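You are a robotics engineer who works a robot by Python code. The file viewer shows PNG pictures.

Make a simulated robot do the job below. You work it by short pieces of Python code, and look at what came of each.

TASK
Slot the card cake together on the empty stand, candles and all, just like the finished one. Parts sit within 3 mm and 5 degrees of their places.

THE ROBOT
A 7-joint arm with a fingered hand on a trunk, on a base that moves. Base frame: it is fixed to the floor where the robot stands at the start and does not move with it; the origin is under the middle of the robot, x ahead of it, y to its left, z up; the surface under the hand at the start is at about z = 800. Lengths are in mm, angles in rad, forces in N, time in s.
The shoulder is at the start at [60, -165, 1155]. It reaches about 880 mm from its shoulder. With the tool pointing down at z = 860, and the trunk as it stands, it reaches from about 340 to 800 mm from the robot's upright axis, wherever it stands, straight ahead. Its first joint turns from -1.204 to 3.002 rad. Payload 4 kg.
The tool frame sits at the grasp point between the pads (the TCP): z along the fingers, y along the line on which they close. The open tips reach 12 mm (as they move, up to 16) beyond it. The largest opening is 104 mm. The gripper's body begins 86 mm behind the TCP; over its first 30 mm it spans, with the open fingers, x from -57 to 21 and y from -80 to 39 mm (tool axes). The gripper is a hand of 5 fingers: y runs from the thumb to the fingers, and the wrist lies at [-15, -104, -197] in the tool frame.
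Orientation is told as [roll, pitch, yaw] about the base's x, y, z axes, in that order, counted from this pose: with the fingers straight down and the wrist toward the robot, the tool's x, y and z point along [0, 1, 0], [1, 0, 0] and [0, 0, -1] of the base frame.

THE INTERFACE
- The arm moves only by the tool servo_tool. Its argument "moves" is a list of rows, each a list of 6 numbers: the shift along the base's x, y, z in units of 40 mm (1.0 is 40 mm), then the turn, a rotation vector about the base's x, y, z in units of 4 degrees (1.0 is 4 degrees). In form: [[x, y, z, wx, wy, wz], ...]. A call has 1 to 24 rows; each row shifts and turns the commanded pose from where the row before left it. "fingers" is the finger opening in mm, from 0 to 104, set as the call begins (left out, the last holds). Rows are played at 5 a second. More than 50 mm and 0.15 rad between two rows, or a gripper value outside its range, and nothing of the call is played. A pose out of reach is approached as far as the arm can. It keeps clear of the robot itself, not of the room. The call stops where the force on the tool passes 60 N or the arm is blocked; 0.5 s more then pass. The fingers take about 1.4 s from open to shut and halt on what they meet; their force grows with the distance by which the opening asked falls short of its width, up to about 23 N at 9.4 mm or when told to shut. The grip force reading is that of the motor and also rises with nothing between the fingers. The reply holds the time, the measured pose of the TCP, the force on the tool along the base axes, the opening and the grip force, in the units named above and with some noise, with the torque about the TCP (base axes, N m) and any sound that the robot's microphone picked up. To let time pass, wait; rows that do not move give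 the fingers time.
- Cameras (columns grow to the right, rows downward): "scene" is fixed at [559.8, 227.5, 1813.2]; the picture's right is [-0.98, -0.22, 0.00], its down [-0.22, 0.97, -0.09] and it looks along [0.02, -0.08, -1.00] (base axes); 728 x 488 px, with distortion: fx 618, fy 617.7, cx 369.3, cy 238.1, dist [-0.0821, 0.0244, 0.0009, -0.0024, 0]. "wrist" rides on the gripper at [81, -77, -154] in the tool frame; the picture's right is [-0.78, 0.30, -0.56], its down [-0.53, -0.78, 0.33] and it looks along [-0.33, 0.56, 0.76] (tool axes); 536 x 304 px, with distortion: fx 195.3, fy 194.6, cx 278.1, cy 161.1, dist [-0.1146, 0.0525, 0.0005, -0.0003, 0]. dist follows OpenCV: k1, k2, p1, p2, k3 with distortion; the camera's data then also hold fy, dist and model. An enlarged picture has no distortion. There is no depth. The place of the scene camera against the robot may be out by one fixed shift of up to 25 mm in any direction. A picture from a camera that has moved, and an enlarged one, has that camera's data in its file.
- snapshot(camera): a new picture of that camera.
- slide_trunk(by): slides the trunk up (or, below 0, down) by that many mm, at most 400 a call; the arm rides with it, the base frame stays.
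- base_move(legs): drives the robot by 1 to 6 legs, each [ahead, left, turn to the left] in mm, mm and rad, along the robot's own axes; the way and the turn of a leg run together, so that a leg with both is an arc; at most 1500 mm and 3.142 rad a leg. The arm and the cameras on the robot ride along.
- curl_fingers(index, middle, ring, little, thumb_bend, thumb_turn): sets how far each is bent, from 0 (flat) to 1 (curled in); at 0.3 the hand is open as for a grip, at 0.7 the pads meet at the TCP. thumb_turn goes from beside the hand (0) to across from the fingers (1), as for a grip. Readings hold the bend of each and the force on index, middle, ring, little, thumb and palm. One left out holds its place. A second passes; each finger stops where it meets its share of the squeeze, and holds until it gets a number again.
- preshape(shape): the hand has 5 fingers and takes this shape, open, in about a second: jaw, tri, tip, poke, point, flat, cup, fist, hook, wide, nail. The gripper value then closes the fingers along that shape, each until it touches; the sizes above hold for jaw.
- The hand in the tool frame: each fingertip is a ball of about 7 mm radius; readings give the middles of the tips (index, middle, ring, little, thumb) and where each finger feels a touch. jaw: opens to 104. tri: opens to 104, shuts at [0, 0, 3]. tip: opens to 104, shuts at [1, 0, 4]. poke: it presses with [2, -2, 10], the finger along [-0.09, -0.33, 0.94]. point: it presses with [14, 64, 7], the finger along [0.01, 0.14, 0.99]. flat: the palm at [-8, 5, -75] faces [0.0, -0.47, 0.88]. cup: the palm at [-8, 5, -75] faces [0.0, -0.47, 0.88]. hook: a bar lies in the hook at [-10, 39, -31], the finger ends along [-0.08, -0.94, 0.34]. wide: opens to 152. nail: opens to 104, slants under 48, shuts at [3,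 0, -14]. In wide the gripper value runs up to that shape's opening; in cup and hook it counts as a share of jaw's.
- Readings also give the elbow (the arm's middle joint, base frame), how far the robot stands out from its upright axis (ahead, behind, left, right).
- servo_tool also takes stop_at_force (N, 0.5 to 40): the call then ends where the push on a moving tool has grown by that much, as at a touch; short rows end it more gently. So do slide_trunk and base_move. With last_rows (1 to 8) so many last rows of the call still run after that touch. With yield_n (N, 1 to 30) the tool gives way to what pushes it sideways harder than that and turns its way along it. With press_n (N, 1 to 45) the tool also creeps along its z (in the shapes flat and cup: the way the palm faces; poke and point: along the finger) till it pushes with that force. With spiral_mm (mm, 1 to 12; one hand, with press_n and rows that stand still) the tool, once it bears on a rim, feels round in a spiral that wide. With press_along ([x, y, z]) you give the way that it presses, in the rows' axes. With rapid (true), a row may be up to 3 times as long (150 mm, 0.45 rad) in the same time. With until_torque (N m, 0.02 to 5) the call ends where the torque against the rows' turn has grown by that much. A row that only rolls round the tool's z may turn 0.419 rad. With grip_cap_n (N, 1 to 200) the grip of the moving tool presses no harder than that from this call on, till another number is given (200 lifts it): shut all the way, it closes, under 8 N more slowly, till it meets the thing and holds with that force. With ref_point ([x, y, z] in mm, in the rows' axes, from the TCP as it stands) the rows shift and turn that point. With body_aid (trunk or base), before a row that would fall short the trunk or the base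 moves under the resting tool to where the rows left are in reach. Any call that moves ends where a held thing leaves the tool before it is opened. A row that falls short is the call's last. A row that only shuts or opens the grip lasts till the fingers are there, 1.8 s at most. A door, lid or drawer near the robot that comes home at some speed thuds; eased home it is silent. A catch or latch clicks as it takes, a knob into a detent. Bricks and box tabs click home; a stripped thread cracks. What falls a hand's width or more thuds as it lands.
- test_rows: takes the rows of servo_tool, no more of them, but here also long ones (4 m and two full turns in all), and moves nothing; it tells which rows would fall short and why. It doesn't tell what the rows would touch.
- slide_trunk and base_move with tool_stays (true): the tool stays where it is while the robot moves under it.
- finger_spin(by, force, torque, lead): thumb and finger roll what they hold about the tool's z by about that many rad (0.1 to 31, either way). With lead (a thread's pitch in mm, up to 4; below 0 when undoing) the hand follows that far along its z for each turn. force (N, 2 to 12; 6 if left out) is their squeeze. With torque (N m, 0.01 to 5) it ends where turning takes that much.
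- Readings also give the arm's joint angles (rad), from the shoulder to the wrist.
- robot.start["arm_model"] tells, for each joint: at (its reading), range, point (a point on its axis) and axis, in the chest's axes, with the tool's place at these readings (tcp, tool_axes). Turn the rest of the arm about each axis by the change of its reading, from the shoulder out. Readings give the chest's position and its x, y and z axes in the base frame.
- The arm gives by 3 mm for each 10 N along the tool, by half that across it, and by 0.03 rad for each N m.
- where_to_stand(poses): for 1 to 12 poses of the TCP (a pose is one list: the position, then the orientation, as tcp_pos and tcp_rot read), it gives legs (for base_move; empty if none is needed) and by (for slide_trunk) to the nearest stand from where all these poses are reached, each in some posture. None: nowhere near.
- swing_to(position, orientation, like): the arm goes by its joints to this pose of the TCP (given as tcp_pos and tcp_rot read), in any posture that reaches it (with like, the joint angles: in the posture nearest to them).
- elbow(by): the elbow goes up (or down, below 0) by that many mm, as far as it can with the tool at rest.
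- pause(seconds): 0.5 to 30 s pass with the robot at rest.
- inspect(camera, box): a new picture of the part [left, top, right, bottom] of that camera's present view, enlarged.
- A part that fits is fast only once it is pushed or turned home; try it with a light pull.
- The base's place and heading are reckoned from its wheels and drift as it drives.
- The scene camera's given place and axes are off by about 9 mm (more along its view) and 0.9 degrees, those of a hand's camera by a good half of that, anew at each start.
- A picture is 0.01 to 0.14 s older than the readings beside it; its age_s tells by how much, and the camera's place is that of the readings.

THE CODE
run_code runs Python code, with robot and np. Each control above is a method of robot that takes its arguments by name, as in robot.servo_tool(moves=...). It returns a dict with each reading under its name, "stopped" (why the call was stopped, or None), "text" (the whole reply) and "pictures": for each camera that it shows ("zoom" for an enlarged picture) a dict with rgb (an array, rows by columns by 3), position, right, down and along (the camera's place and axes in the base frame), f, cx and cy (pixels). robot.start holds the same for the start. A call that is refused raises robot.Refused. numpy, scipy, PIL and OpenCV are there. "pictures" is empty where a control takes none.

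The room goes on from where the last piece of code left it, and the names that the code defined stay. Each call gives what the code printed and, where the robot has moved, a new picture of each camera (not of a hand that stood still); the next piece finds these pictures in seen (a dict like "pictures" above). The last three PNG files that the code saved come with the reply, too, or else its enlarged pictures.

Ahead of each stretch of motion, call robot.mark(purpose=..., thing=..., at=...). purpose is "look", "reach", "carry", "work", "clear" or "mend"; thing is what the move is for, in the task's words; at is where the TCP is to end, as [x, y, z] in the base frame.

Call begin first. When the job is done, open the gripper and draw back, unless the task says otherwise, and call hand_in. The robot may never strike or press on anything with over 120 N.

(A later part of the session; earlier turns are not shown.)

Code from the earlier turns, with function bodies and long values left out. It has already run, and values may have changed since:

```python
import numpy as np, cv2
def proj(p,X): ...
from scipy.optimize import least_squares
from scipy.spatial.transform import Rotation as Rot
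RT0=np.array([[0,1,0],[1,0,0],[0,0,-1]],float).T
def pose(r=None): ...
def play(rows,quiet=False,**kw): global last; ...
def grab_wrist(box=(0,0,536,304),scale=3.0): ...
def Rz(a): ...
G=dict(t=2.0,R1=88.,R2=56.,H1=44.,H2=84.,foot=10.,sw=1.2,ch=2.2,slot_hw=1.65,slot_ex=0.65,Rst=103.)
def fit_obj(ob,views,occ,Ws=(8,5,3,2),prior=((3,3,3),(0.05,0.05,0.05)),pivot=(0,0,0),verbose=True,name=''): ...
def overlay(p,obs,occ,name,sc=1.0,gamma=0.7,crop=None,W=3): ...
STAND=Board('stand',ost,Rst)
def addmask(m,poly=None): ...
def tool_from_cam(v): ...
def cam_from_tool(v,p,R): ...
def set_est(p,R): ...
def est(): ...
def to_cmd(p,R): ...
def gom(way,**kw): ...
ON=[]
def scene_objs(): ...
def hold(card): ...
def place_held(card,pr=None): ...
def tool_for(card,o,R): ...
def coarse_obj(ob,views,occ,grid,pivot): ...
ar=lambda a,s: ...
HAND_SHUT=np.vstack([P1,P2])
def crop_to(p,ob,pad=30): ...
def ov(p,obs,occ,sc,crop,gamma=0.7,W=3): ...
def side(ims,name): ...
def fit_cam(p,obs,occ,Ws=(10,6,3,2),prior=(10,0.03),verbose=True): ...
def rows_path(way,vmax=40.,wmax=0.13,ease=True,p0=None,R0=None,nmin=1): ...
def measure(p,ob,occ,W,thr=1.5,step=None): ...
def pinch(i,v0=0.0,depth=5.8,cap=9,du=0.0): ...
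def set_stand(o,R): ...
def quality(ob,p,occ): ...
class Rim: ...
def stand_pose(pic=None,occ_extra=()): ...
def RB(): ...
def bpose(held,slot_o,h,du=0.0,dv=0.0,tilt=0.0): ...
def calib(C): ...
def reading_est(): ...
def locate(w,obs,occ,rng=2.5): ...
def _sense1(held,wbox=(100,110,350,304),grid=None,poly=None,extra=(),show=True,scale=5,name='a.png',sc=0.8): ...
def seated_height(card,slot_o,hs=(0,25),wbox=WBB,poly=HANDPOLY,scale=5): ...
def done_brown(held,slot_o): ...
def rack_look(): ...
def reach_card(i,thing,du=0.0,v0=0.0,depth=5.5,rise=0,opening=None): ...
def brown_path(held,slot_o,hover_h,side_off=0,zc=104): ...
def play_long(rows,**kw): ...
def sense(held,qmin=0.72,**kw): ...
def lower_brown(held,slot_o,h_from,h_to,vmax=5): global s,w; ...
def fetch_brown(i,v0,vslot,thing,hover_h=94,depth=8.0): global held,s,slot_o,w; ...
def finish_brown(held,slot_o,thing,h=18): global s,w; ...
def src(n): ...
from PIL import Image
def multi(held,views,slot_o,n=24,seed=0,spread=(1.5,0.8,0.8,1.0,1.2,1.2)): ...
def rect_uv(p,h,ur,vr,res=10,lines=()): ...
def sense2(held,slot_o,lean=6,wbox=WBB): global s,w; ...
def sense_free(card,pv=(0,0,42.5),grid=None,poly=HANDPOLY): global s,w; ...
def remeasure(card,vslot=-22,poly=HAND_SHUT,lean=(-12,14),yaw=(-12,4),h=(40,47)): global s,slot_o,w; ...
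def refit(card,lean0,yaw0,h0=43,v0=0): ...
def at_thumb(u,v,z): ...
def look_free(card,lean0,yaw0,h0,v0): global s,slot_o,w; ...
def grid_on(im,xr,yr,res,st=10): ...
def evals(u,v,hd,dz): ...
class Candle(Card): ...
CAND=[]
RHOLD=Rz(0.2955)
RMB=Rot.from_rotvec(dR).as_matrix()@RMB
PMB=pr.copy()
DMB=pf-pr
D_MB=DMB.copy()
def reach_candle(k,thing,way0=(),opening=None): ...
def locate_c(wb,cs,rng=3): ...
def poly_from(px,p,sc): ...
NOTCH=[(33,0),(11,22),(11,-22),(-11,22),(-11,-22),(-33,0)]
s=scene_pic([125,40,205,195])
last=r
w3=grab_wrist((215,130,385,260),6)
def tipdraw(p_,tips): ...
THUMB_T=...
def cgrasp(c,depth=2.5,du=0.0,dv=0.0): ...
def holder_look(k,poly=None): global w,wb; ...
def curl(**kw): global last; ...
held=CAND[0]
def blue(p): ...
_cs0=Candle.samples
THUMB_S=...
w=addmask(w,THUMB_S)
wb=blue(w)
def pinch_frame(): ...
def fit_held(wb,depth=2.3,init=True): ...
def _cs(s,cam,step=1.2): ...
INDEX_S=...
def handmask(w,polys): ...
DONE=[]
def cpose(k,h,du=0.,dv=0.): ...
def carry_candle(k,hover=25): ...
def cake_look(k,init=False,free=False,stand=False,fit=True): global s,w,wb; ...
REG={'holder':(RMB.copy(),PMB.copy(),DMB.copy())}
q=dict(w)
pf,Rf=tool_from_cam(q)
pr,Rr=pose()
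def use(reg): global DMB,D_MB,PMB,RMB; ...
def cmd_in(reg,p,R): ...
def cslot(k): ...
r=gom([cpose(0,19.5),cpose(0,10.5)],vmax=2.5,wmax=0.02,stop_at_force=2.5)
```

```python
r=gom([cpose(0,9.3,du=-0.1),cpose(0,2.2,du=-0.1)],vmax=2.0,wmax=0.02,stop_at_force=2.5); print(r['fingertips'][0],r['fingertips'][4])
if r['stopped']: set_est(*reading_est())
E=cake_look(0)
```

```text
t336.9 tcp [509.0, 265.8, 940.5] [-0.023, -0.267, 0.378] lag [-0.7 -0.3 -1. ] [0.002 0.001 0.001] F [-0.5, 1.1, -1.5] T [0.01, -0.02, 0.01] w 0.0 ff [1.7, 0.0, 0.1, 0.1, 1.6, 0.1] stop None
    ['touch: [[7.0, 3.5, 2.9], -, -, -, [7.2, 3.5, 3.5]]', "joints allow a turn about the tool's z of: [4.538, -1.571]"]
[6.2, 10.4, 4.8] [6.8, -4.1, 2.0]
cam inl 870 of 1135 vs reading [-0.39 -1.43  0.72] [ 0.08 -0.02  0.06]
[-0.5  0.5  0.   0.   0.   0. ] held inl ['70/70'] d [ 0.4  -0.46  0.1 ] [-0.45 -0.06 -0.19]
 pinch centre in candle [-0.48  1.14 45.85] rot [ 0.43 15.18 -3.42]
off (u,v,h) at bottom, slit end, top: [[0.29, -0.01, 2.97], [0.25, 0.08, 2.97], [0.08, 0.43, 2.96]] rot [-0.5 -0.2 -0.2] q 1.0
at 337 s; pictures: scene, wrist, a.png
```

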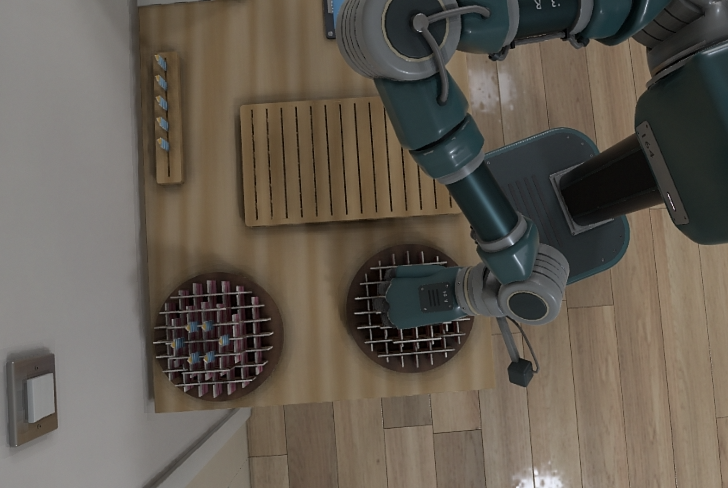

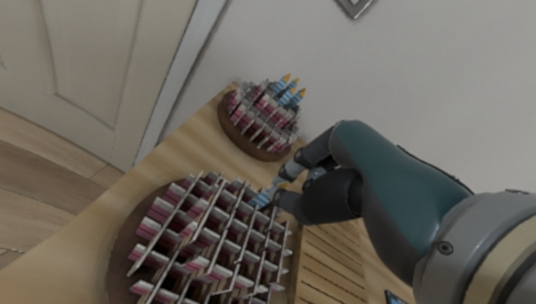

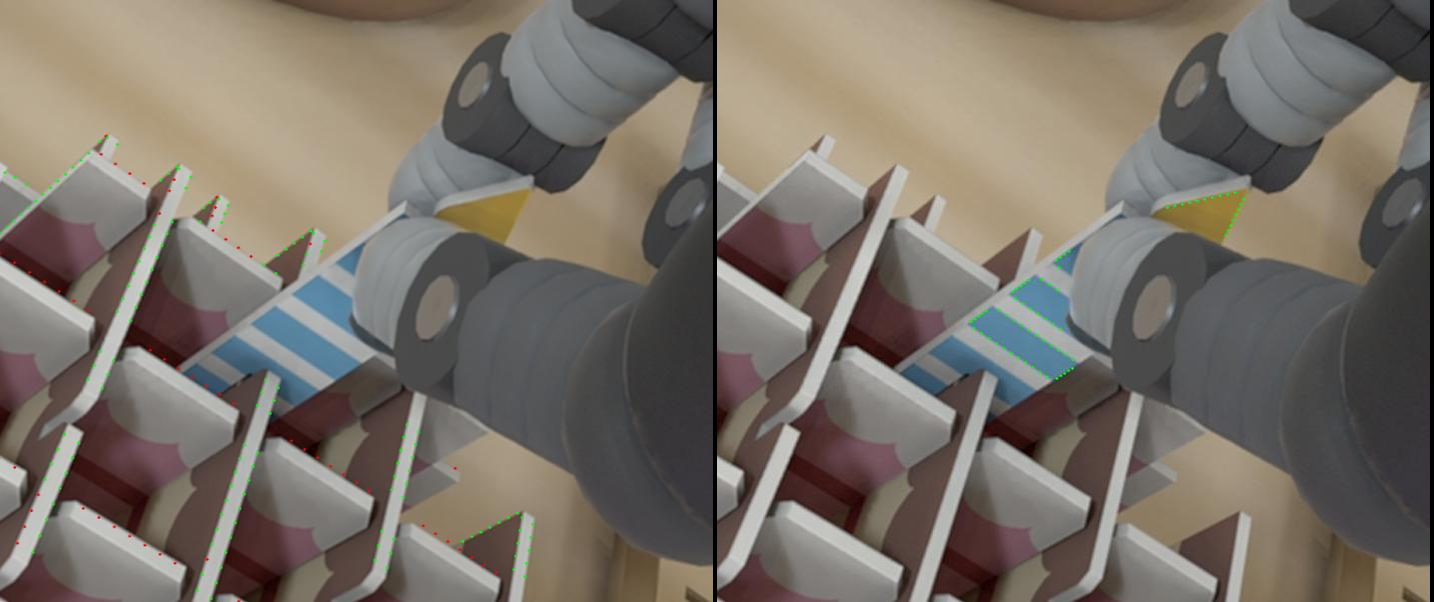

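```python
robot.mark(purpose='clear',thing='first candle',at=(est()[0]+[0,0,25]-D_MB).tolist())
r=curl(index=0.655,thumb_bend=0.692)
def seated_candle(k):
    global w,wb
    w=handmask(grab_wrist((150,110,340,304),6),[THUMB_S,THUMB_T,INDEX_S,HAND_SHUT])
    held.o,held.R=cslot(k),STAND.R.copy(); held.zmin=908.
    locate(w,[STAND]+ON,scene_objs()+DONE+[held]); wb=blue(addmask(dict(w),THUMB_O))
    d=coarse_obj(held,[wb],[],[[0],[0],np.arange(-0.5,9,0.5),ar(4,1),ar(5,1),[0]],(0,0,12)); print(d[0].round(1),end=' ')
    fit_obj(held,[wb],[],Ws=(3,2,2),pivot=(0,0,12),prior=((0.15,0.15,2),(0.05,0.05,0.1)),name='seat')
    e=(held.o+held.R@[0,0,12]-cslot(k))@STAND.R-[0,0,12]; a=np.degrees(Rot.from_matrix(STAND.R.T@held.R).as_rotvec()); q=quality(held,wb,[])
    print('seat off',e.round(2),'rot',a.round(1),'q',round(float(q),2))
    cr=crop_to(w,held,130); side([ov(w,ON,scene_objs()+DONE+[held],1.4,cr),ov(wb,[held]+DONE,[held],1.4,cr)],'a.png'); return abs(e[2])<1 and np.abs(a).max()<4 and q>0.7
THUMB_O=poly_from([(316,300),(316,235),(340,205),(375,198),(430,205),(455,222),(530,222),(545,150),(600,100),(640,0),(2400,0),(2400,1500),(1094,690),(920,375),(740,420),(620,452),(560,452),(490,398),(400,352),(355,338),(345,315)],w3 if False else dict(cx=wc_['cx'],cy=wc_['cy'],f=wc_['f']) if 'wc_' in globals() else grab_wrist((215,160,385,275),6),1.0)
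ok=seated_candle(0); print(ok)
```

```text
338.2 tips [6.1, 12.8, 4.7] [4.1, -9.2, 4.3] bend [0.64, 0.93, 0.95, 0.96, 0.69, 0.99] ff [0.1, 0.0, 0.0, 0.0, 0.0, 0.0] w 7.9 None [-0.05, 0.08, -0.01]
cam inl 858 of 1114 vs reading [-0.37 -1.34  0.74] [ 0.08 -0.03  0.04]
[ 0.   0.  -0.5  0.   1.   0. ] seat inl ['67/67'] d [0.02 0.02 0.23] [-0.15 -0.99 -2.  ]
seat off [ 0.03  0.02 -0.27] rot [-0.2  0.  -2. ] q 1.0
True
at 338 s; pictures: scene, wrist, a.png
```

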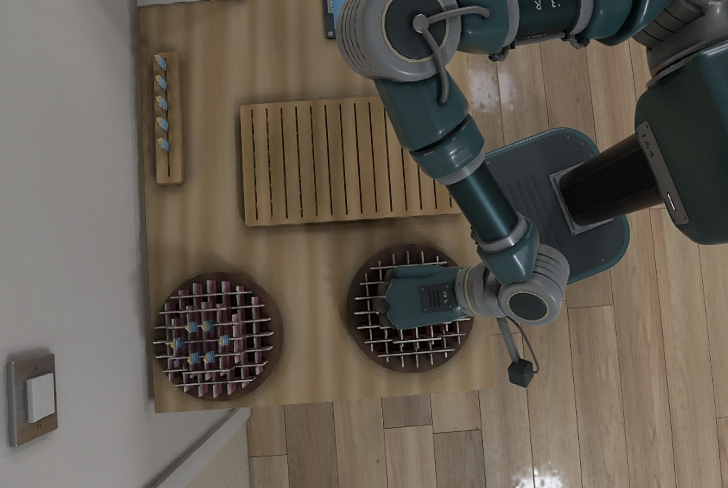

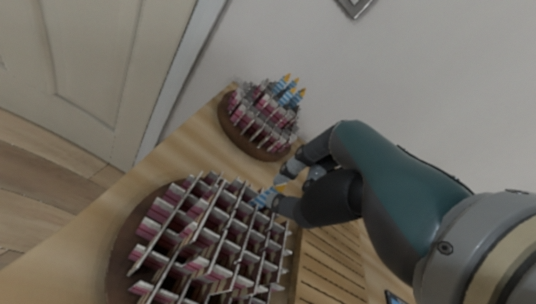

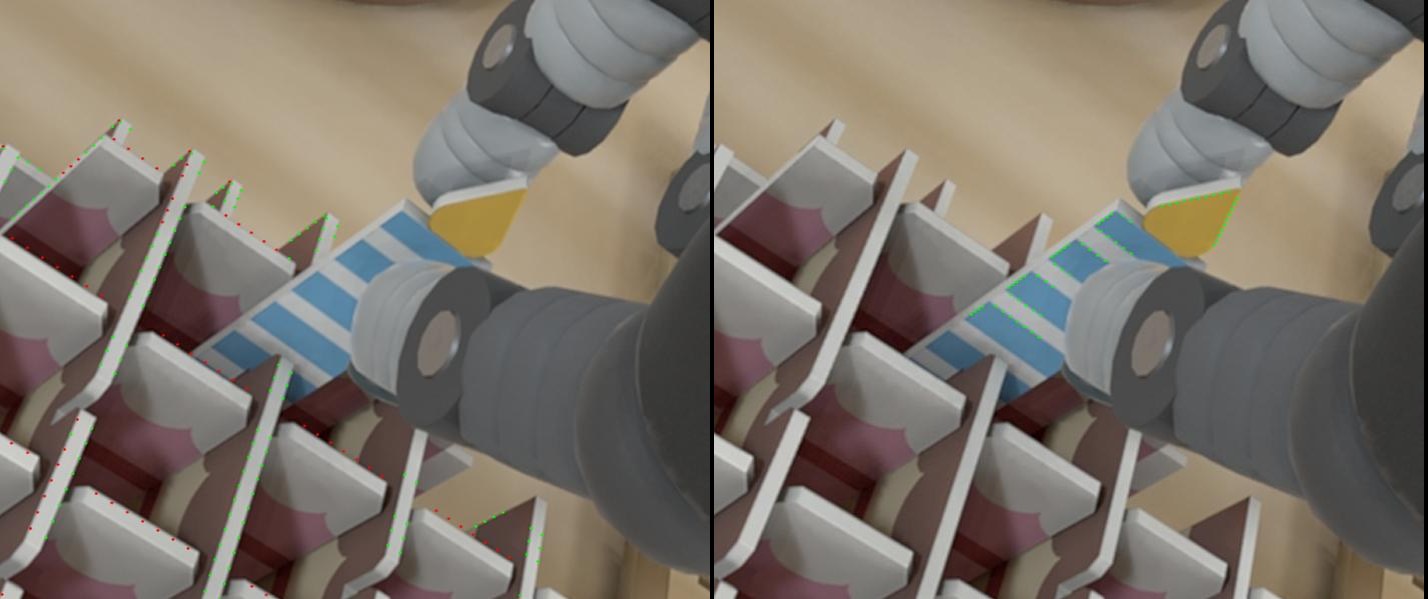

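```python
RH2=Rz(np.radians(2.5))@Rot.from_rotvec([0,np.radians(-14.5),0]).as_matrix()
PC=np.array([6.4,2.4,3.4])
def cgrasp(c,depth=2.4,du=0.0,dv=0.0):
    Rg=c.R@RH2@RT0; return c.o+c.R@[du,dv,G['chh']-depth]-Rg@PC,Rg
def done_candle(k):
    held.zmin=908.; DONE.append(held)
def next_candle(k,thing,du=0.8):
    c=CAND[k]; gp,Rg=cgrasp(c); p,R=est(); U=STAND.R[:,0]; V=STAND.R[:,1]
    Rm_,Pm_,Dm_=REG['holder']; robot.mark(purpose='reach',thing=thing,at=(gp-Dm_).tolist())
    up=[np.r_[(U*du*f+[0,0,z])/40,0,0,0].tolist() for f,z in ((1,3),(0,7),(0,11))]
    p1=p+U*du+[0,0,21]; pc,Rc=to_cmd(p1,R)
    e1=cmd_in('holder',gp+RHOLD@[-30,8,62],Rg); e2=cmd_in('holder',gp+RHOLD@[-4,0,38],Rg); e3=cmd_in('holder',gp+[0,0,25],Rg)
    way=[to_cmd(p1+[0,0,12]-V*3,R),to_cmd(p1+[0,0,22]-V*45+U*12,R),e1,e2,e3]
    rows=up+rows_path(way,38,0.1,p0=pc,R0=Rc); t=robot.test_rows(moves=rows)['text']; assert 'every row' in t,t
    r=play(rows); print(len(rows),r['joint angles']); use('holder'); set_est(*reading_est())
def holder_look(k):
    global w,wb
    w=handmask(grab_wrist((215,160,385,275),6),[THUMB_O,INDEX_O]); wb=blue(w); locate_c(wb,CAND[k:])
    c=CAND[k]; T=np.array([(est()[0]+est()[1]@np.array(last['fingertips'][i])-c.o)@c.R for i in (0,4)]); print('tips in candle',T.round(1).tolist(),'q',round(float(quality(c,wb,[])),2))
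    overlay(wb,CAND[k:],CAND[k:],'a.png',1.0); return T
INDEX_O=INDEX_S+np.array([0,-25/1172.])
done_candle(0); next_candle(1,'second candle'); T=holder_look(1)
```

```text
t342.1 tcp [922.1, 89.8, 878.3] [-0.003, -0.252, 0.354] lag [ 0.7 -2.1 -3.2] [-0.001 -0.001  0.004] F [0.4, -0.7, -0.1] T [0.01, 0.02, 0.0] w 11.0 ff [0.1, 0.0, 0.0, 0.0, 0.0, 0.0] stop None
    ["joints allow a turn about the tool's z of: [1.92, -0.349]"]
17 [1.73, 0.843, -2.157, 1.401, -2.4, 0.656, -1.721]
cam inl 504 of 575 vs reading [ 0.87 -0.21 -0.39] [-0.12  0.05  0.15]
tips in candle [[14.5, -2.3, 68.6], [-10.0, -5.3, 63.2]] q 0.82
at 342 s; pictures: scene, wrist, a.png
```

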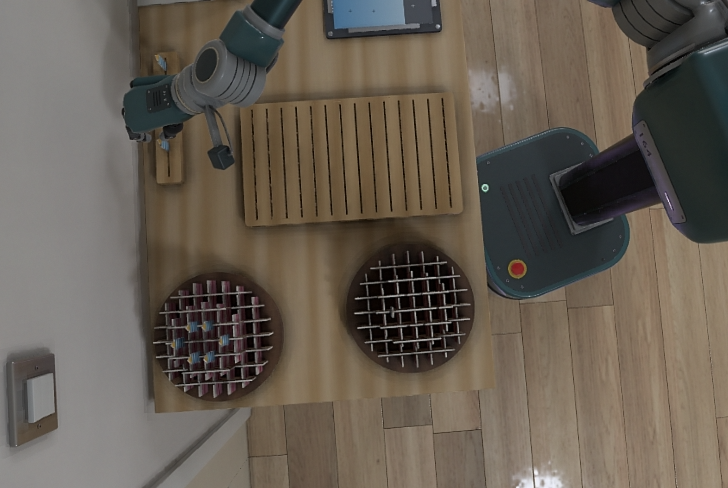

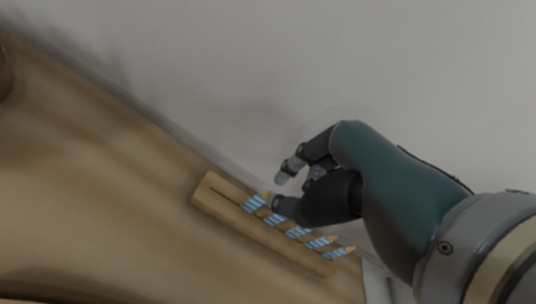

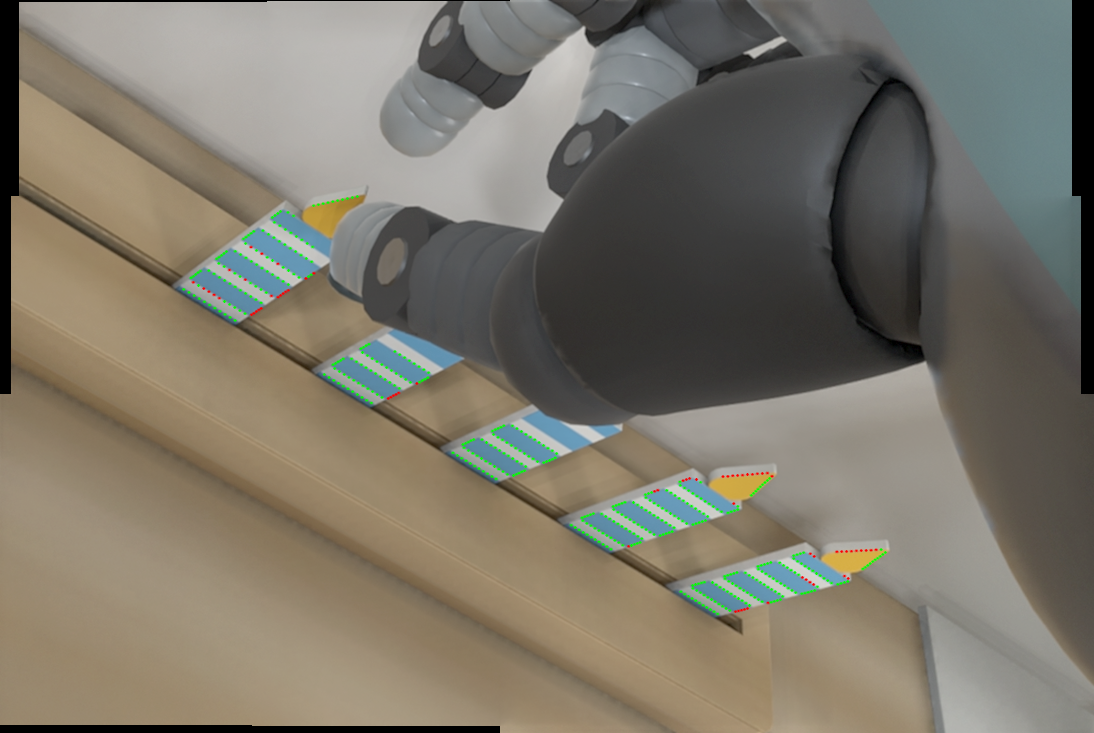

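```python
def down_on(k):
    gp,Rg=cgrasp(CAND[k]); p,R=est()
    r=gom([(np.r_[gp[:2],min(p[2]-3,gp[2]+16)],Rg),(gp,Rg)],vmax=5,stop_at_force=2.5); assert not r['stopped']
    T=holder_look(k); d=(gp-est()[0])@RHOLD; print('to go',d.round(2)); return d
d=down_on(1)
```

```text
t343.8 tcp [920.2, 93.9, 858.7] [0.006, -0.253, 0.34] lag [ 0.4 -0.  -1.5] [ 0.004  0.001 -0.002] F [-0.9, 0.9, -0.1] T [0.01, -0.02, 0.02] w 11.0 ff [0.1, 0.0, 0.0, 0.0, 0.0, 0.0] stop None
    ["joints allow a turn about the tool's z of: [1.745, -0.349]"]
cam inl 310 of 383 vs reading [ 0.71 -0.71 -0.53] [-0.11  0.04  0.16]
tips in candle [[13.9, 1.5, 48.9], [-10.6, -1.1, 43.5]] q 0.55
to go [-0.22 -1.61 -1.64]
at 344 s; pictures: scene, wrist, a.png
```

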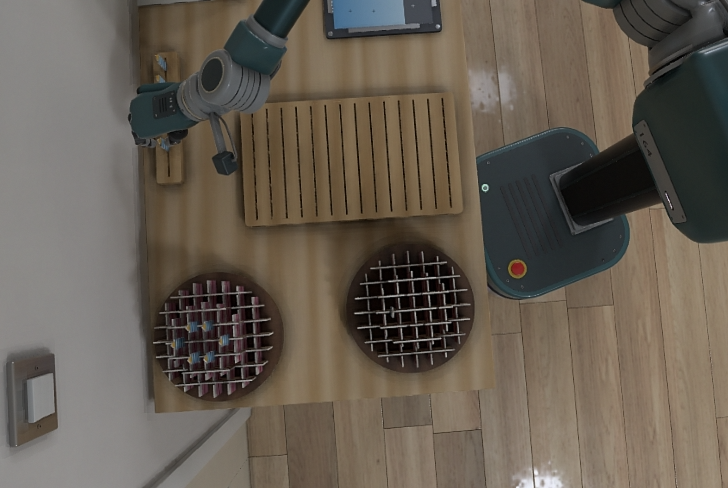

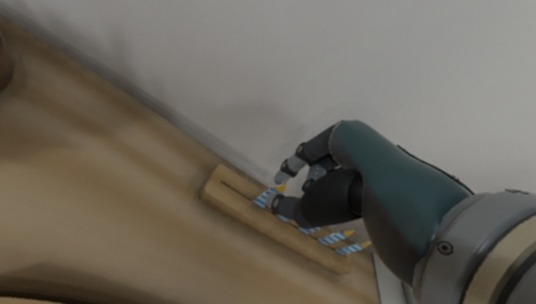

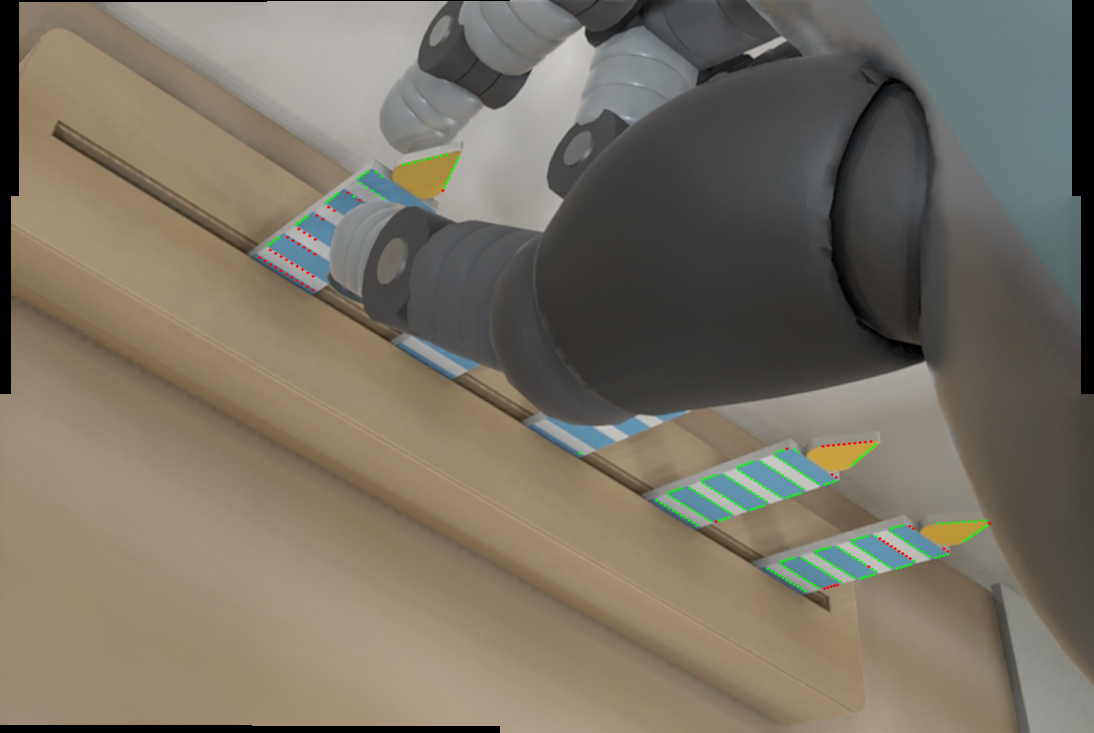

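```python
def pinch_candle(k,d,thing):
    global held,w,wb
    if np.abs(d).max()>0.7: play([np.r_[RHOLD@d*0.8/40,0,0,0].tolist()],quiet=True)
    r=curl(index=0.707,thumb_bend=0.735)
    ff=r['finger forces']; return ff[0]>0.7 and ff[4]>0.7
def lift_candle(k,thing):
    global held,w,wb
    held=CAND[k]; set_est(*reading_est()); hold(held); held.zmin=None
    robot.mark(purpose='carry',thing=thing,at=(cpose(k,3)[0]-REG['cake'][2]).tolist())
    r=play([[0,0,z/40,0,0,0] for z in (2,3,4,5,5)]); print(r['fingertips'][0],r['fingertips'][4])
    w=addmask(grab_wrist((215,160,385,275),6),THUMB_S); wb=blue(w); set_est(*reading_est())
    if k<5: locate_c(wb,CAND[k+1:])
    else: cam_from_tool(wb,*est())
    fit_held(wb); print('q',held.q); overlay(wb,CAND[k:],[],'a.png',1.0)
ok=pinch_candle(1,d,'second candle'); print(ok)
if ok: lift_candle(1,'second candle')
```

```text
345.6 tips [7.1, 12.0, 4.8] [6.7, -3.2, 0.9] bend [0.64, 0.93, 0.95, 0.96, 0.73, 0.99] ff [0.3, 0.1, 0.0, 0.0, 0.4, 0.0] w 1.0 None [-0.19, 0.2, -0.02]
False
at 346 s; pictures: scene, wrist
```

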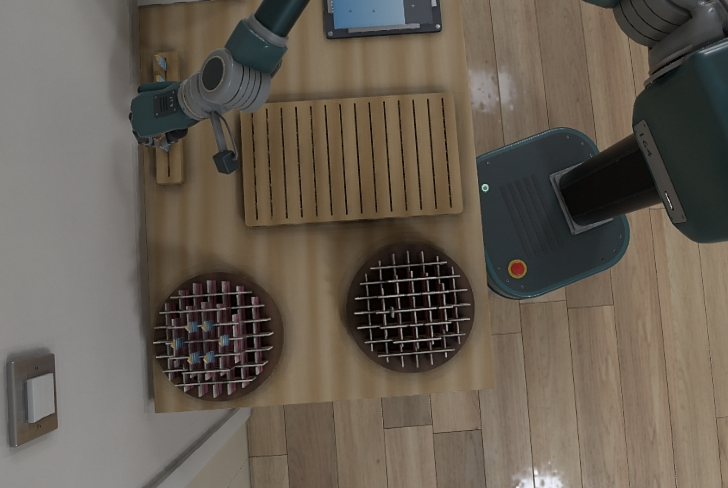

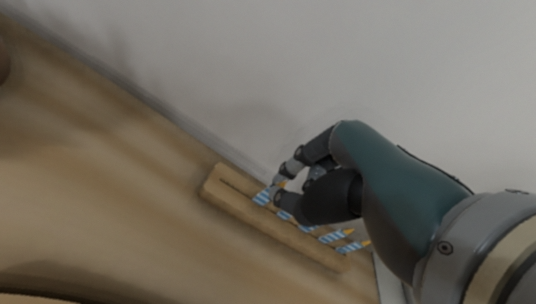

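```python
r=robot.pause(seconds=0.5); last=r; print(r['fingertips'][0],r['fingertips'][4],r['bend'],r['finger forces'],r.get('touch'))
w=grab_wrist((215,160,385,275),6); Image.fromarray((255*(w['rgb']/255.)**0.7).astype(np.uint8)).save('a.png')
```

```text
[5.5, 11.2, 4.8] [6.7, -3.2, 0.9] [0.65, 0.93, 0.95, 0.96, 0.73, 0.99] [0.7, 0.1, 0.0, 0.1, 0.7, 0.0] [[5.6, 6.0, 3.8], None, None, None, [5.0, 3.9, 3.1]]
at 346 s; pictures: scene, wrist, a.png
```

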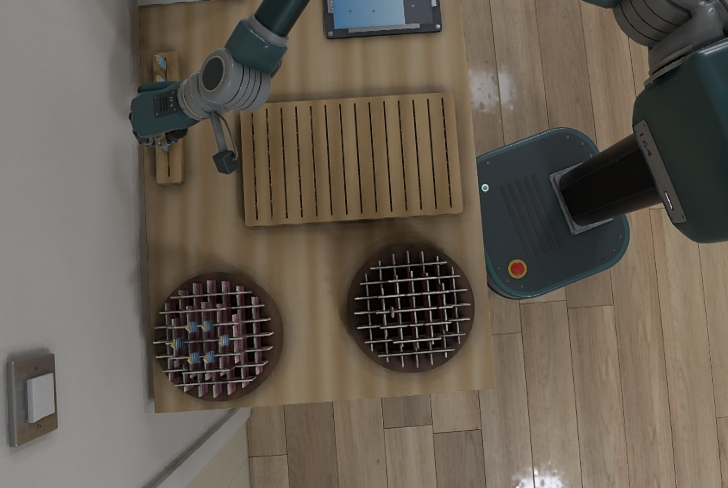

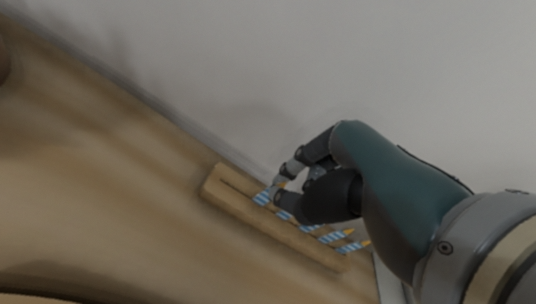

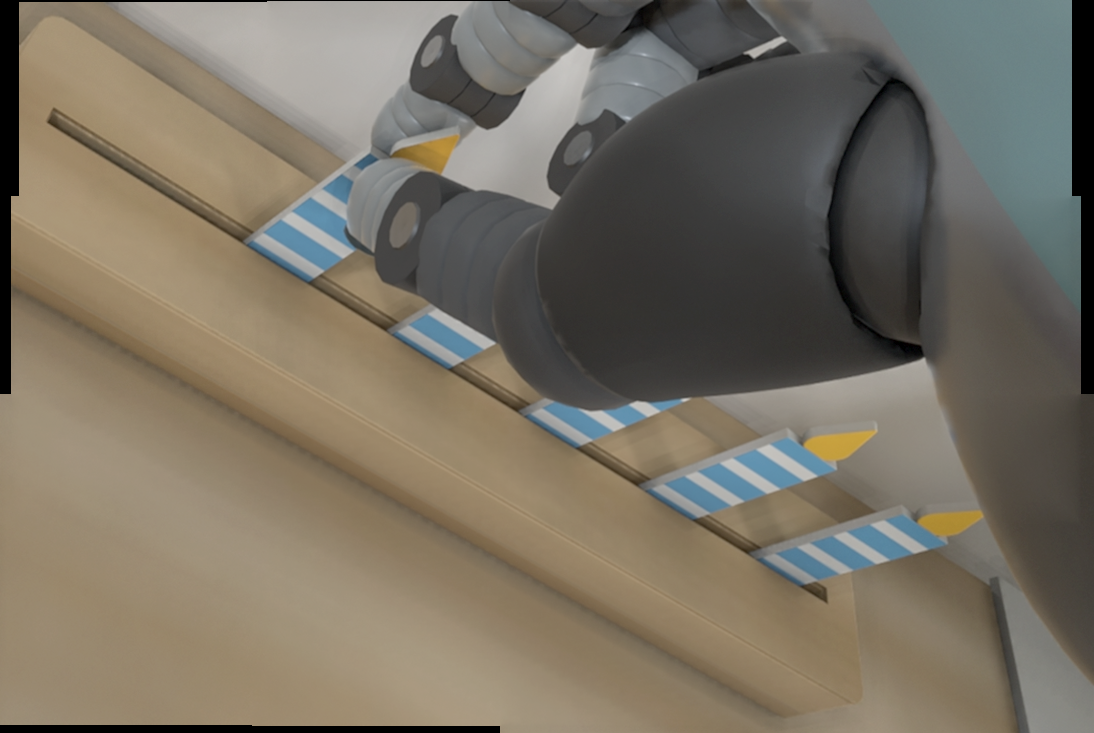

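```python
lift_candle(1,'second candle')
```

```text
t347.7 tcp [921.1, 90.9, 876.4] [0.006, -0.251, 0.34] lag [ 1.1 -1.7 -1.4] [ 0.003  0.003 -0.002] F [-0.5, 0.3, -0.3] T [-0.02, -0.02, 0.0] w 0.3 ff [1.0, 0.1, 0.1, 0.0, 1.0, 0.0] stop None
    ['touch: [[5.8, 6.4, 3.6], -, -, -, [5.9, 4.3, 3.0]]', "joints allow a turn about the tool's z of: [1.92, -0.349]"]
[5.5, 11.2, 4.8] [6.2, -3.9, 2.0]
cam inl 434 of 534 vs reading [ 0.76 -0.57 -0.73] [-0.11  0.03  0.18]
[ 0.  1.  0. -1.  3.  0.] held inl ['136/145'] d [ 2.52 -1.6  -3.17] [0.47 0.45 0.2 ]
 pinch centre in candle [-2.55  0.63 48.82] rot [-0.18 13.96 -2.41]
q 0.9379310344827586
at 348 s; pictures: scene, wrist, a.png
```

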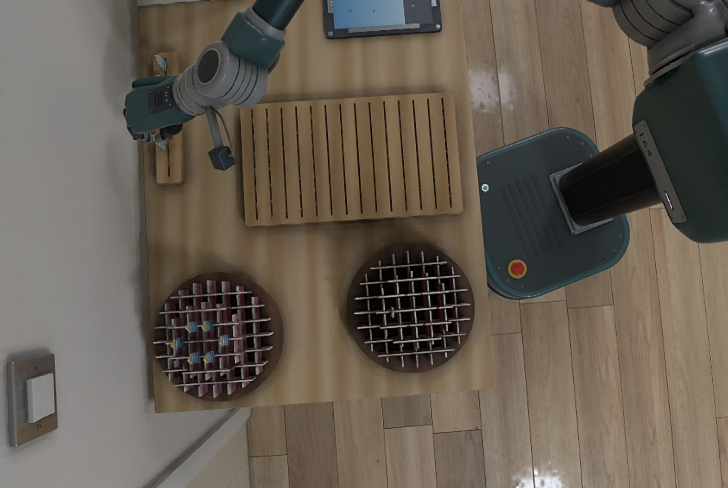

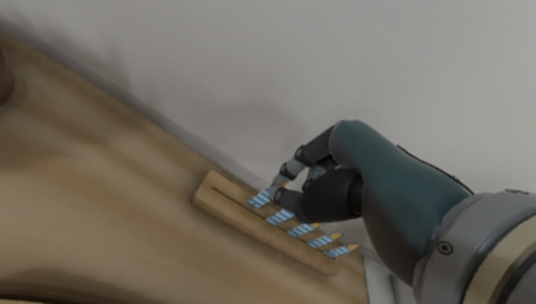

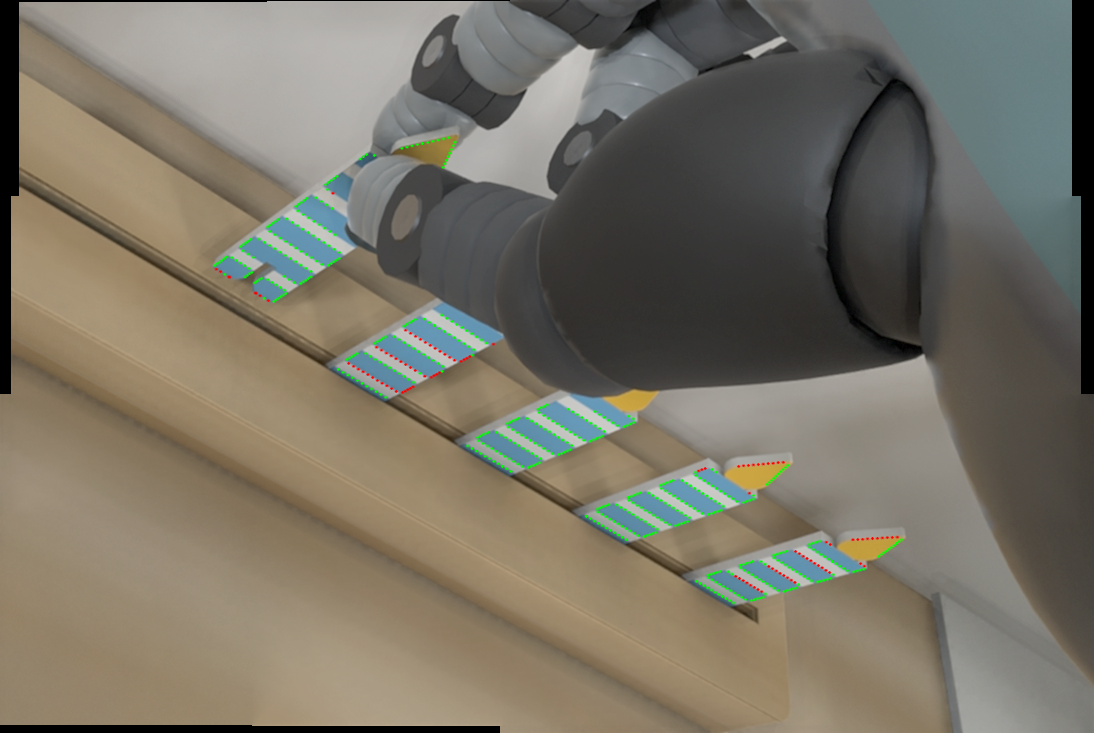

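```python
TOUCH=[]
def note_touch(r=None):
    t=(r or last).get('touch')
    if t and t[0] and t[4]: TOUCH.append((np.array(t[0])+np.array(t[4]))/2)
def fit_held(wb,depth=2.2,init=True):
    p,R=est(); note_touch()
    m,Rp=pinch_frame()
    tm=np.mean(TOUCH[-3:],0) if TOUCH else m; m=0.7*tm+0.3*m
    if init: held.R=R@Rp; held.o=p+R@m-held.R@[0,0,48-depth]
    pv=np.array([0,0,48-depth]); d=coarse_obj(held,[wb],[],[ar(1,0.5),ar(2,0.5),[0],ar(5,1),ar(6,0.75),ar(6,6)],pv)
    o0,R0=held.o.copy(),held.R.copy(); x=np.zeros(7)
    for W in (4,3,2,2):
        ms=measure(wb,held,[],W)
        def f(x):
            held.R=R0@Rot.from_rotvec(x[3:6]).as_matrix(); held.o=o0+R0@(pv+x[:3])-held.R@pv
            r=(((proj(wb,ms['L']@held.R.T+held.o)-ms['uv'])*ms['N']).sum(1)+x[6])*ms['w']*0.6; c=max(0.5,W/4); mc=(p+R@m-held.o)@held.R
            return np.r_[np.sign(r)*c*np.sqrt(np.log1p((r/c)**2)),mc[0]/0.35,(mc[2]-48+depth)/1.0,x[3:6]/0.15,x[6]/1.0]
        x=least_squares(f,x,x_scale=[1,1,1,.02,.02,.02,1]).x; r=f(x)[:-6]
    hold(held); held.q=float((np.abs(r)<0.45).sum()/ms['n'])
    print(' held: q',round(held.q,2),'n',ms['n'],'bias',x[6].round(2),'pinch in candle',((p+R@m-held.o)@held.R).round(2),'rot',np.degrees(Rot.from_matrix(RT0@held.hR).as_rotvec()).round(2))
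TOUCH[:]=[np.array([5.3,4.95,3.45])]; fit_held(wb)
def carry_candle(k,hover=25):
    p,R=est(); pt,Rt=cpose(k,hover); Rm=lambda f:Rot.from_rotvec(Rot.from_matrix(Rt@R.T).as_rotvec()*f).as_matrix()@R
    top=max(0,31-hover)
    p1=p+RHOLD@[-14,0,34]; p3=pt+STAND.R@[0,-55,10+top]; p2=(p1+p3)/2; p2[2]=p3[2]-12
    way=[to_cmd(p1,Rm(0.1)),to_cmd(p2,Rm(0.6))]+[cmd_in('cake',a,Rt) for a in (p3,pt+STAND.R@[0,-10,4+top],pt+[0,0,2])]
    rows=rows_path(way,36,0.1)+[[0,0,-2/40,0,0,0]]; t=robot.test_rows(moves=rows)['text']; assert 'every row' in t,t
    r=play(rows); print(len(rows),r['joint angles']); use('cake'); set_est(*reading_est())
carry_candle(1); E=cake_look(1,stand=True)
```

```text
held: q 1.0 n 146 bias 0.39 pinch in candle [ 0.15 -0.51 47.26] rot [-0.51 13.46 -2.5 ]
t351.3 tcp [478.4, 277.6, 965.1] [0.005, -0.236, 0.361] lag [-2.4  0.8  0.8] [-0.001 -0.003  0.   ] F [-0.3, 0.0, -0.2] T [0.0, 0.03, 0.01] w 0.3 ff [1.0, 0.0, 0.0, 0.1, 1.0, 0.1] stop None
    ['touch: [[5.9, 6.4, 4.6], -, -, -, [6.6, 3.8, 3.7]]', "joints allow a turn about the tool's z of: [4.363, -1.571]"]
17 [1.855, 0.108, -1.859, 2.086, -2.159, 1.745, -0.92]
stand moved since start [2.67 0.06 0.  ] [ 0.    0.   -0.86] rim n 134
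cam inl 1156 of 1421 vs reading [ 0.18 -2.37  0.03] [ 0.01  0.04 -0.06]
 held: q 0.99 n 147 bias 0.22 pinch in candle [ 0.13 -0.64 47.03] rot [-0.59 13.34 -2.62]
off (u,v,h) at bottom, slit end, top: [[-1.65, -0.73, 25.83], [-1.68, -0.7, 25.83], [-1.82, -0.57, 25.83]] rot [-0.2 -0.2 -0.2] q 0.99
at 351 s; pictures: scene, wrist, a.png
```

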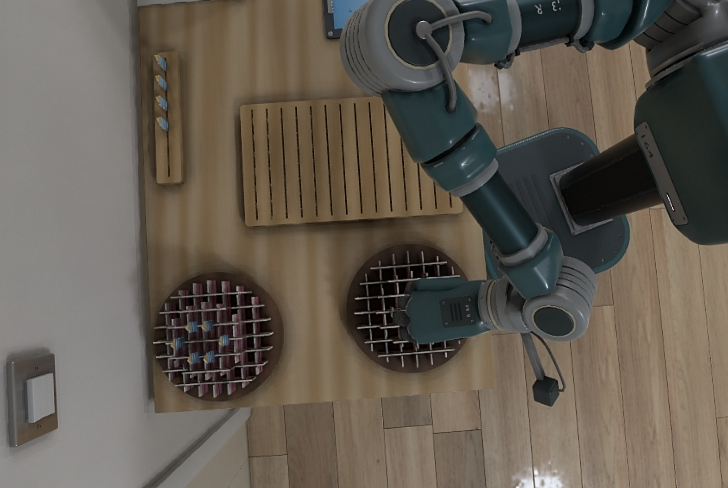

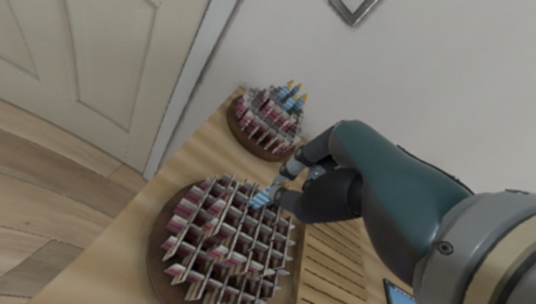

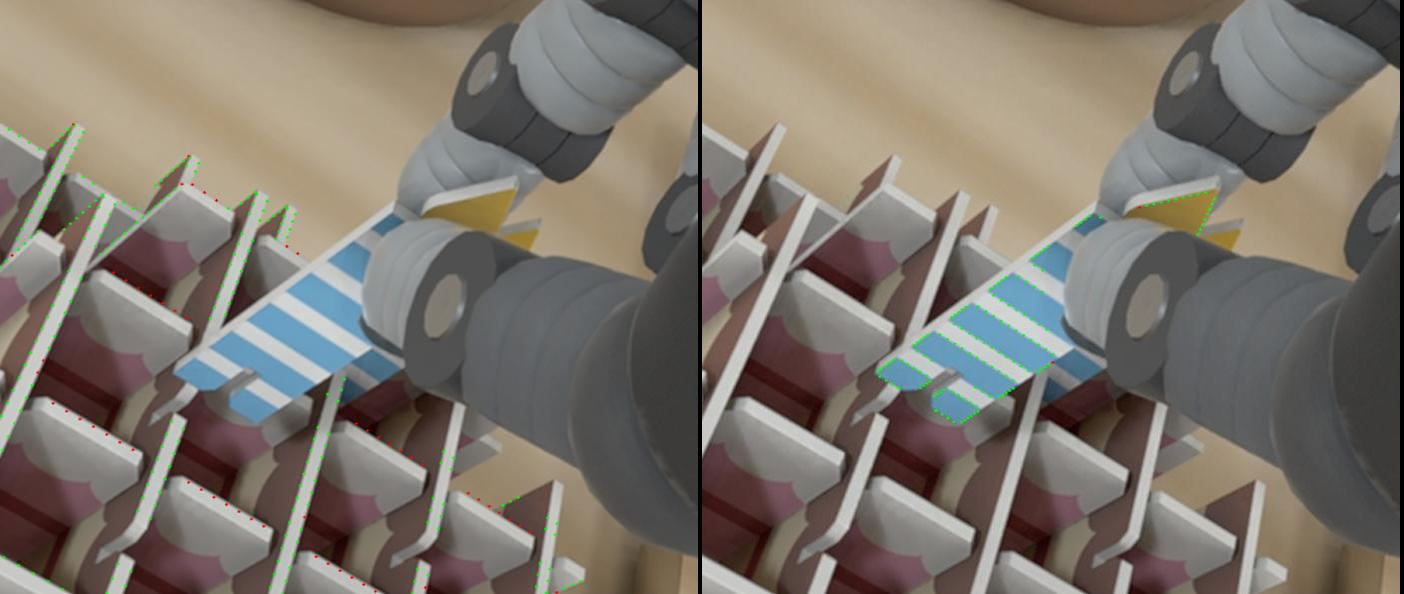

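```python
def step_candle(k,hs,vmax=2.5,**kw):
    r=gom([cpose(k,h,**kw) for h in hs],vmax=vmax,wmax=0.02,stop_at_force=2.5)
    if r['stopped']: set_est(*reading_est())
    if hs[-1]<18: held.zmin=908.
    E=cake_look(k); ff=r['finger forces']
    return (not r['stopped']) and held.q>0.7 and ff[0]>0.4 and abs(E[1,2]-hs[-1])<2.2,E
def insert_candle(k,E,hend=2.5):
    if np.abs(E[0,:2]).max()>1.0:
        ok,E=step_candle(k,[20.8],3)
        if not ok or np.abs(E[0,:2]).max()>1.7: print('CHECK A'); return False,E
    ok,E=step_candle(k,[19.3,10.5])
    if not ok or abs(E[1,0])>2 or abs(E[1,1])>0.9: print('CHECK B'); return False,E
    ok,E=step_candle(k,[9.3,hend],2.0)
    a=np.degrees(Rot.from_matrix(STAND.R.T@held.R).as_rotvec())
    ok=ok and np.abs(E[1,:2]).max()<0.9 and E[1,2]<6 and np.abs(a).max()<3
    if not ok: print('CHECK C')
    return ok,E
ok,E=insert_candle(1,E); print(ok)
```

```text
t352.2 tcp [482.0, 277.4, 959.6] [0.006, -0.235, 0.368] lag [-0.4 -0.5  0.3] [-0.003 -0.005  0.005] F [-0.6, 0.1, 0.5] T [0.01, -0.01, 0.0] w 0.3 ff [1.0, 0.0, 0.0, 0.1, 1.0, 0.0] stop None
    ['touch: [[6.1, 6.1, 4.2], -, -, -, [6.0, 4.1, 3.1]]', "joints allow a turn about the tool's z of: [4.363, -1.571]"]
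cam inl 1138 of 1390 vs reading [-1.14 -1.26  0.12] [0.03 0.06 0.04]
 held: q 0.99 n 147 bias 0.2 pinch in candle [ 0.13 -0.44 47.02] rot [-0.6  13.36 -2.6 ]
off (u,v,h) at bottom, slit end, top: [[0.27, -0.87, 20.4], [0.25, -0.85, 20.4], [0.19, -0.77, 20.4]] rot [-0.1 -0.1  0.4] q 0.99
t353.8 tcp [480.5, 276.9, 949.6] [0.017, -0.236, 0.359] lag [-1.5 -1.7  0.2] [ 0.006 -0.005  0.005] F [0.2, -0.8, 0.2] T [0.02, 0.0, 0.0] w 0.3 ff [1.0, 0.0, 0.0, 0.1, 1.0, 0.0] stop None
    ['touch: [[6.4, 5.4, 4.9], -, -, -, [7.0, 3.5, 3.0]]', "joints allow a turn about the tool's z of: [4.363, -1.571]"]
cam inl 1043 of 1335 vs reading [-0.14 -0.29 -0.49] [-0.    0.06 -0.04]
 held: q 0.99 n 107 bias 0.27 pinch in candle [ 0.08 -0.34 46.68] rot [-0.67 13.37 -2.68]
off (u,v,h) at bottom, slit end, top: [[-0.36, 0.58, 10.0], [-0.38, 0.51, 10.0], [-0.45, 0.23, 10.0]] rot [ 0.4 -0.1 -0.2] q 0.99
t355.4 tcp [481.5, 277.6, 944.4] [0.007, -0.232, 0.358] lag [-1.  -0.9  2.4] [ 0.003 -0.004 -0.002] F [-0.1, -0.4, 0.6] T [-0.04, 0.01, -0.02] w 0.3 ff [1.0, 0.1, 0.0, 0.0, 1.0, 0.1] stop None
    ['touch: [[5.6, 5.9, 4.5], -, -, -, [5.8, 3.6, 4.1]]', "joints allow a turn about the tool's z of: [4.363, -1.571]"]
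cam inl 1043 of 1315 vs reading [-0.82 -1.14 -1.49] [0.05 0.01 0.09]
 held: q 0.99 n 80 bias 0.26 pinch in candle [ 0.08 -0.49 46.59] rot [-0.58 13.69 -2.78]
off (u,v,h) at bottom, slit end, top: [[-0.33, -0.3, 3.76], [-0.27, -0.3, 3.76], [-0.01, -0.29, 3.76]] rot [-0.   0.4 -0.3] q 0.99
True
at 355 s; pictures: scene, wrist, a.png
```

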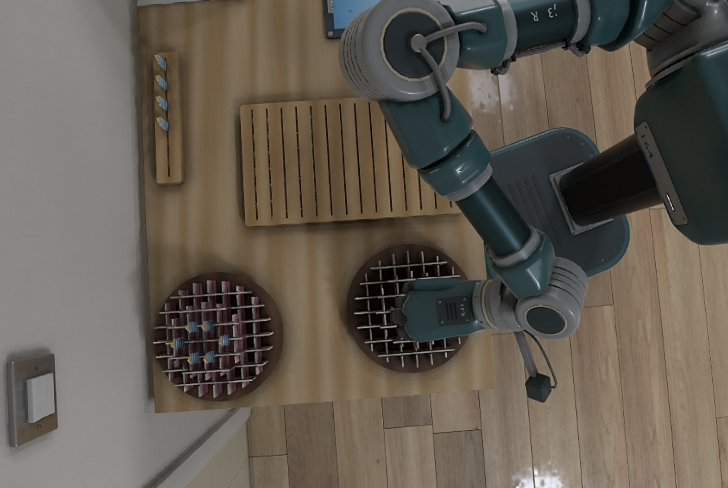

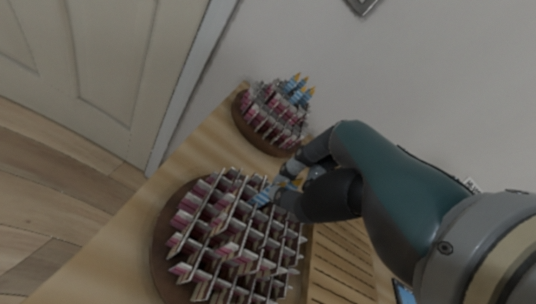

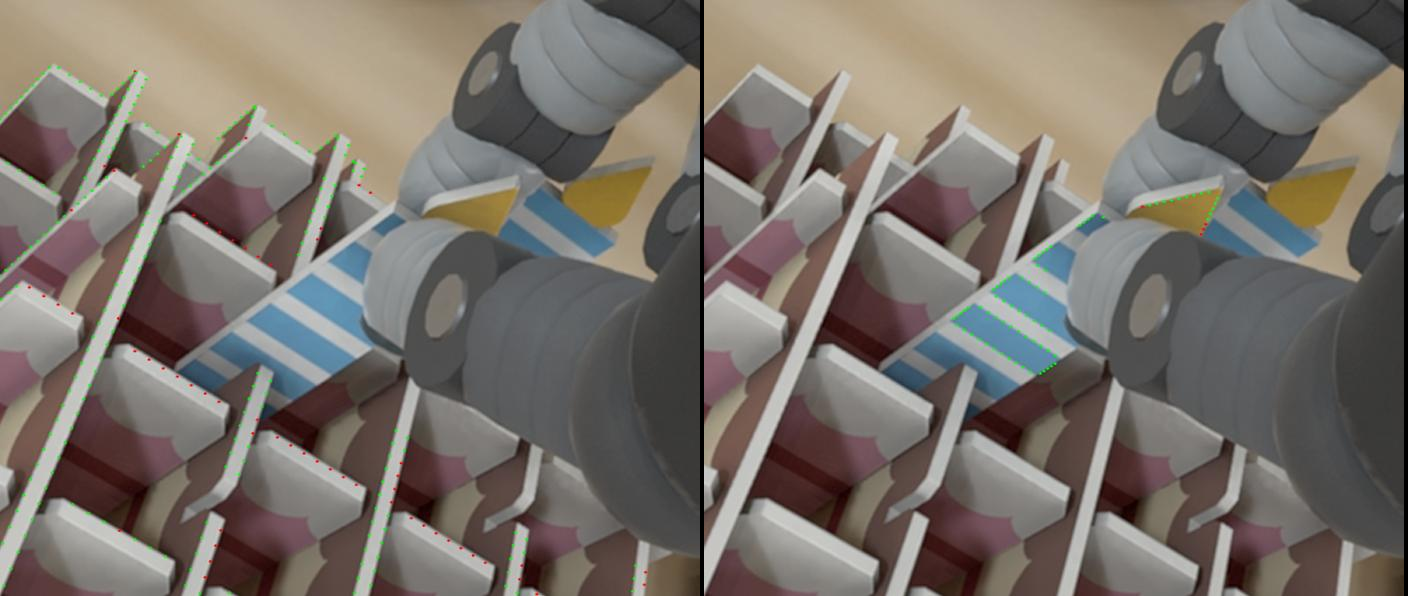

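```python
def release_candle(k,thing,index=0.655,thumb=0.692):
    robot.mark(purpose='clear',thing=thing,at=(est()[0]+[0,0,25]-D_MB).tolist())
    r=curl(index=index,thumb_bend=thumb); ok=seated_candle(k)
    T=np.array([(est()[0]+est()[1]@np.array(last['fingertips'][i])-cslot(k))@STAND.R for i in (0,4)]); print('tips',T.round(1).tolist()); return ok,T
ok,T=release_candle(1,'second candle'); print(ok)
```

```text
356.6 tips [6.4, 15.1, 5.1] [4.6, -9.9, 3.7] bend [0.63, 0.93, 0.95, 0.96, 0.7, 0.99] ff [0.0, 0.0, 0.1, 0.0, 0.0, 0.0] w 9.6 None [0.04, 0.25, -0.26]
cam inl 1016 of 1299 vs reading [-0.71 -1.03 -1.66] [0.07 0.01 0.11]
[ 0.   0.  -0.5 -1.   0.   0. ] seat inl ['74/77'] d [ 0.02 -0.01  0.25] [ 0.72 -0.13 -2.36]
seat off [ 0.02 -0.   -0.25] rot [-0.3 -0.1 -2.4] q 0.96
tips [[10.9, 0.3, 51.4], [-13.7, -2.5, 47.0]]
True
at 357 s; pictures: scene, wrist, a.png
```

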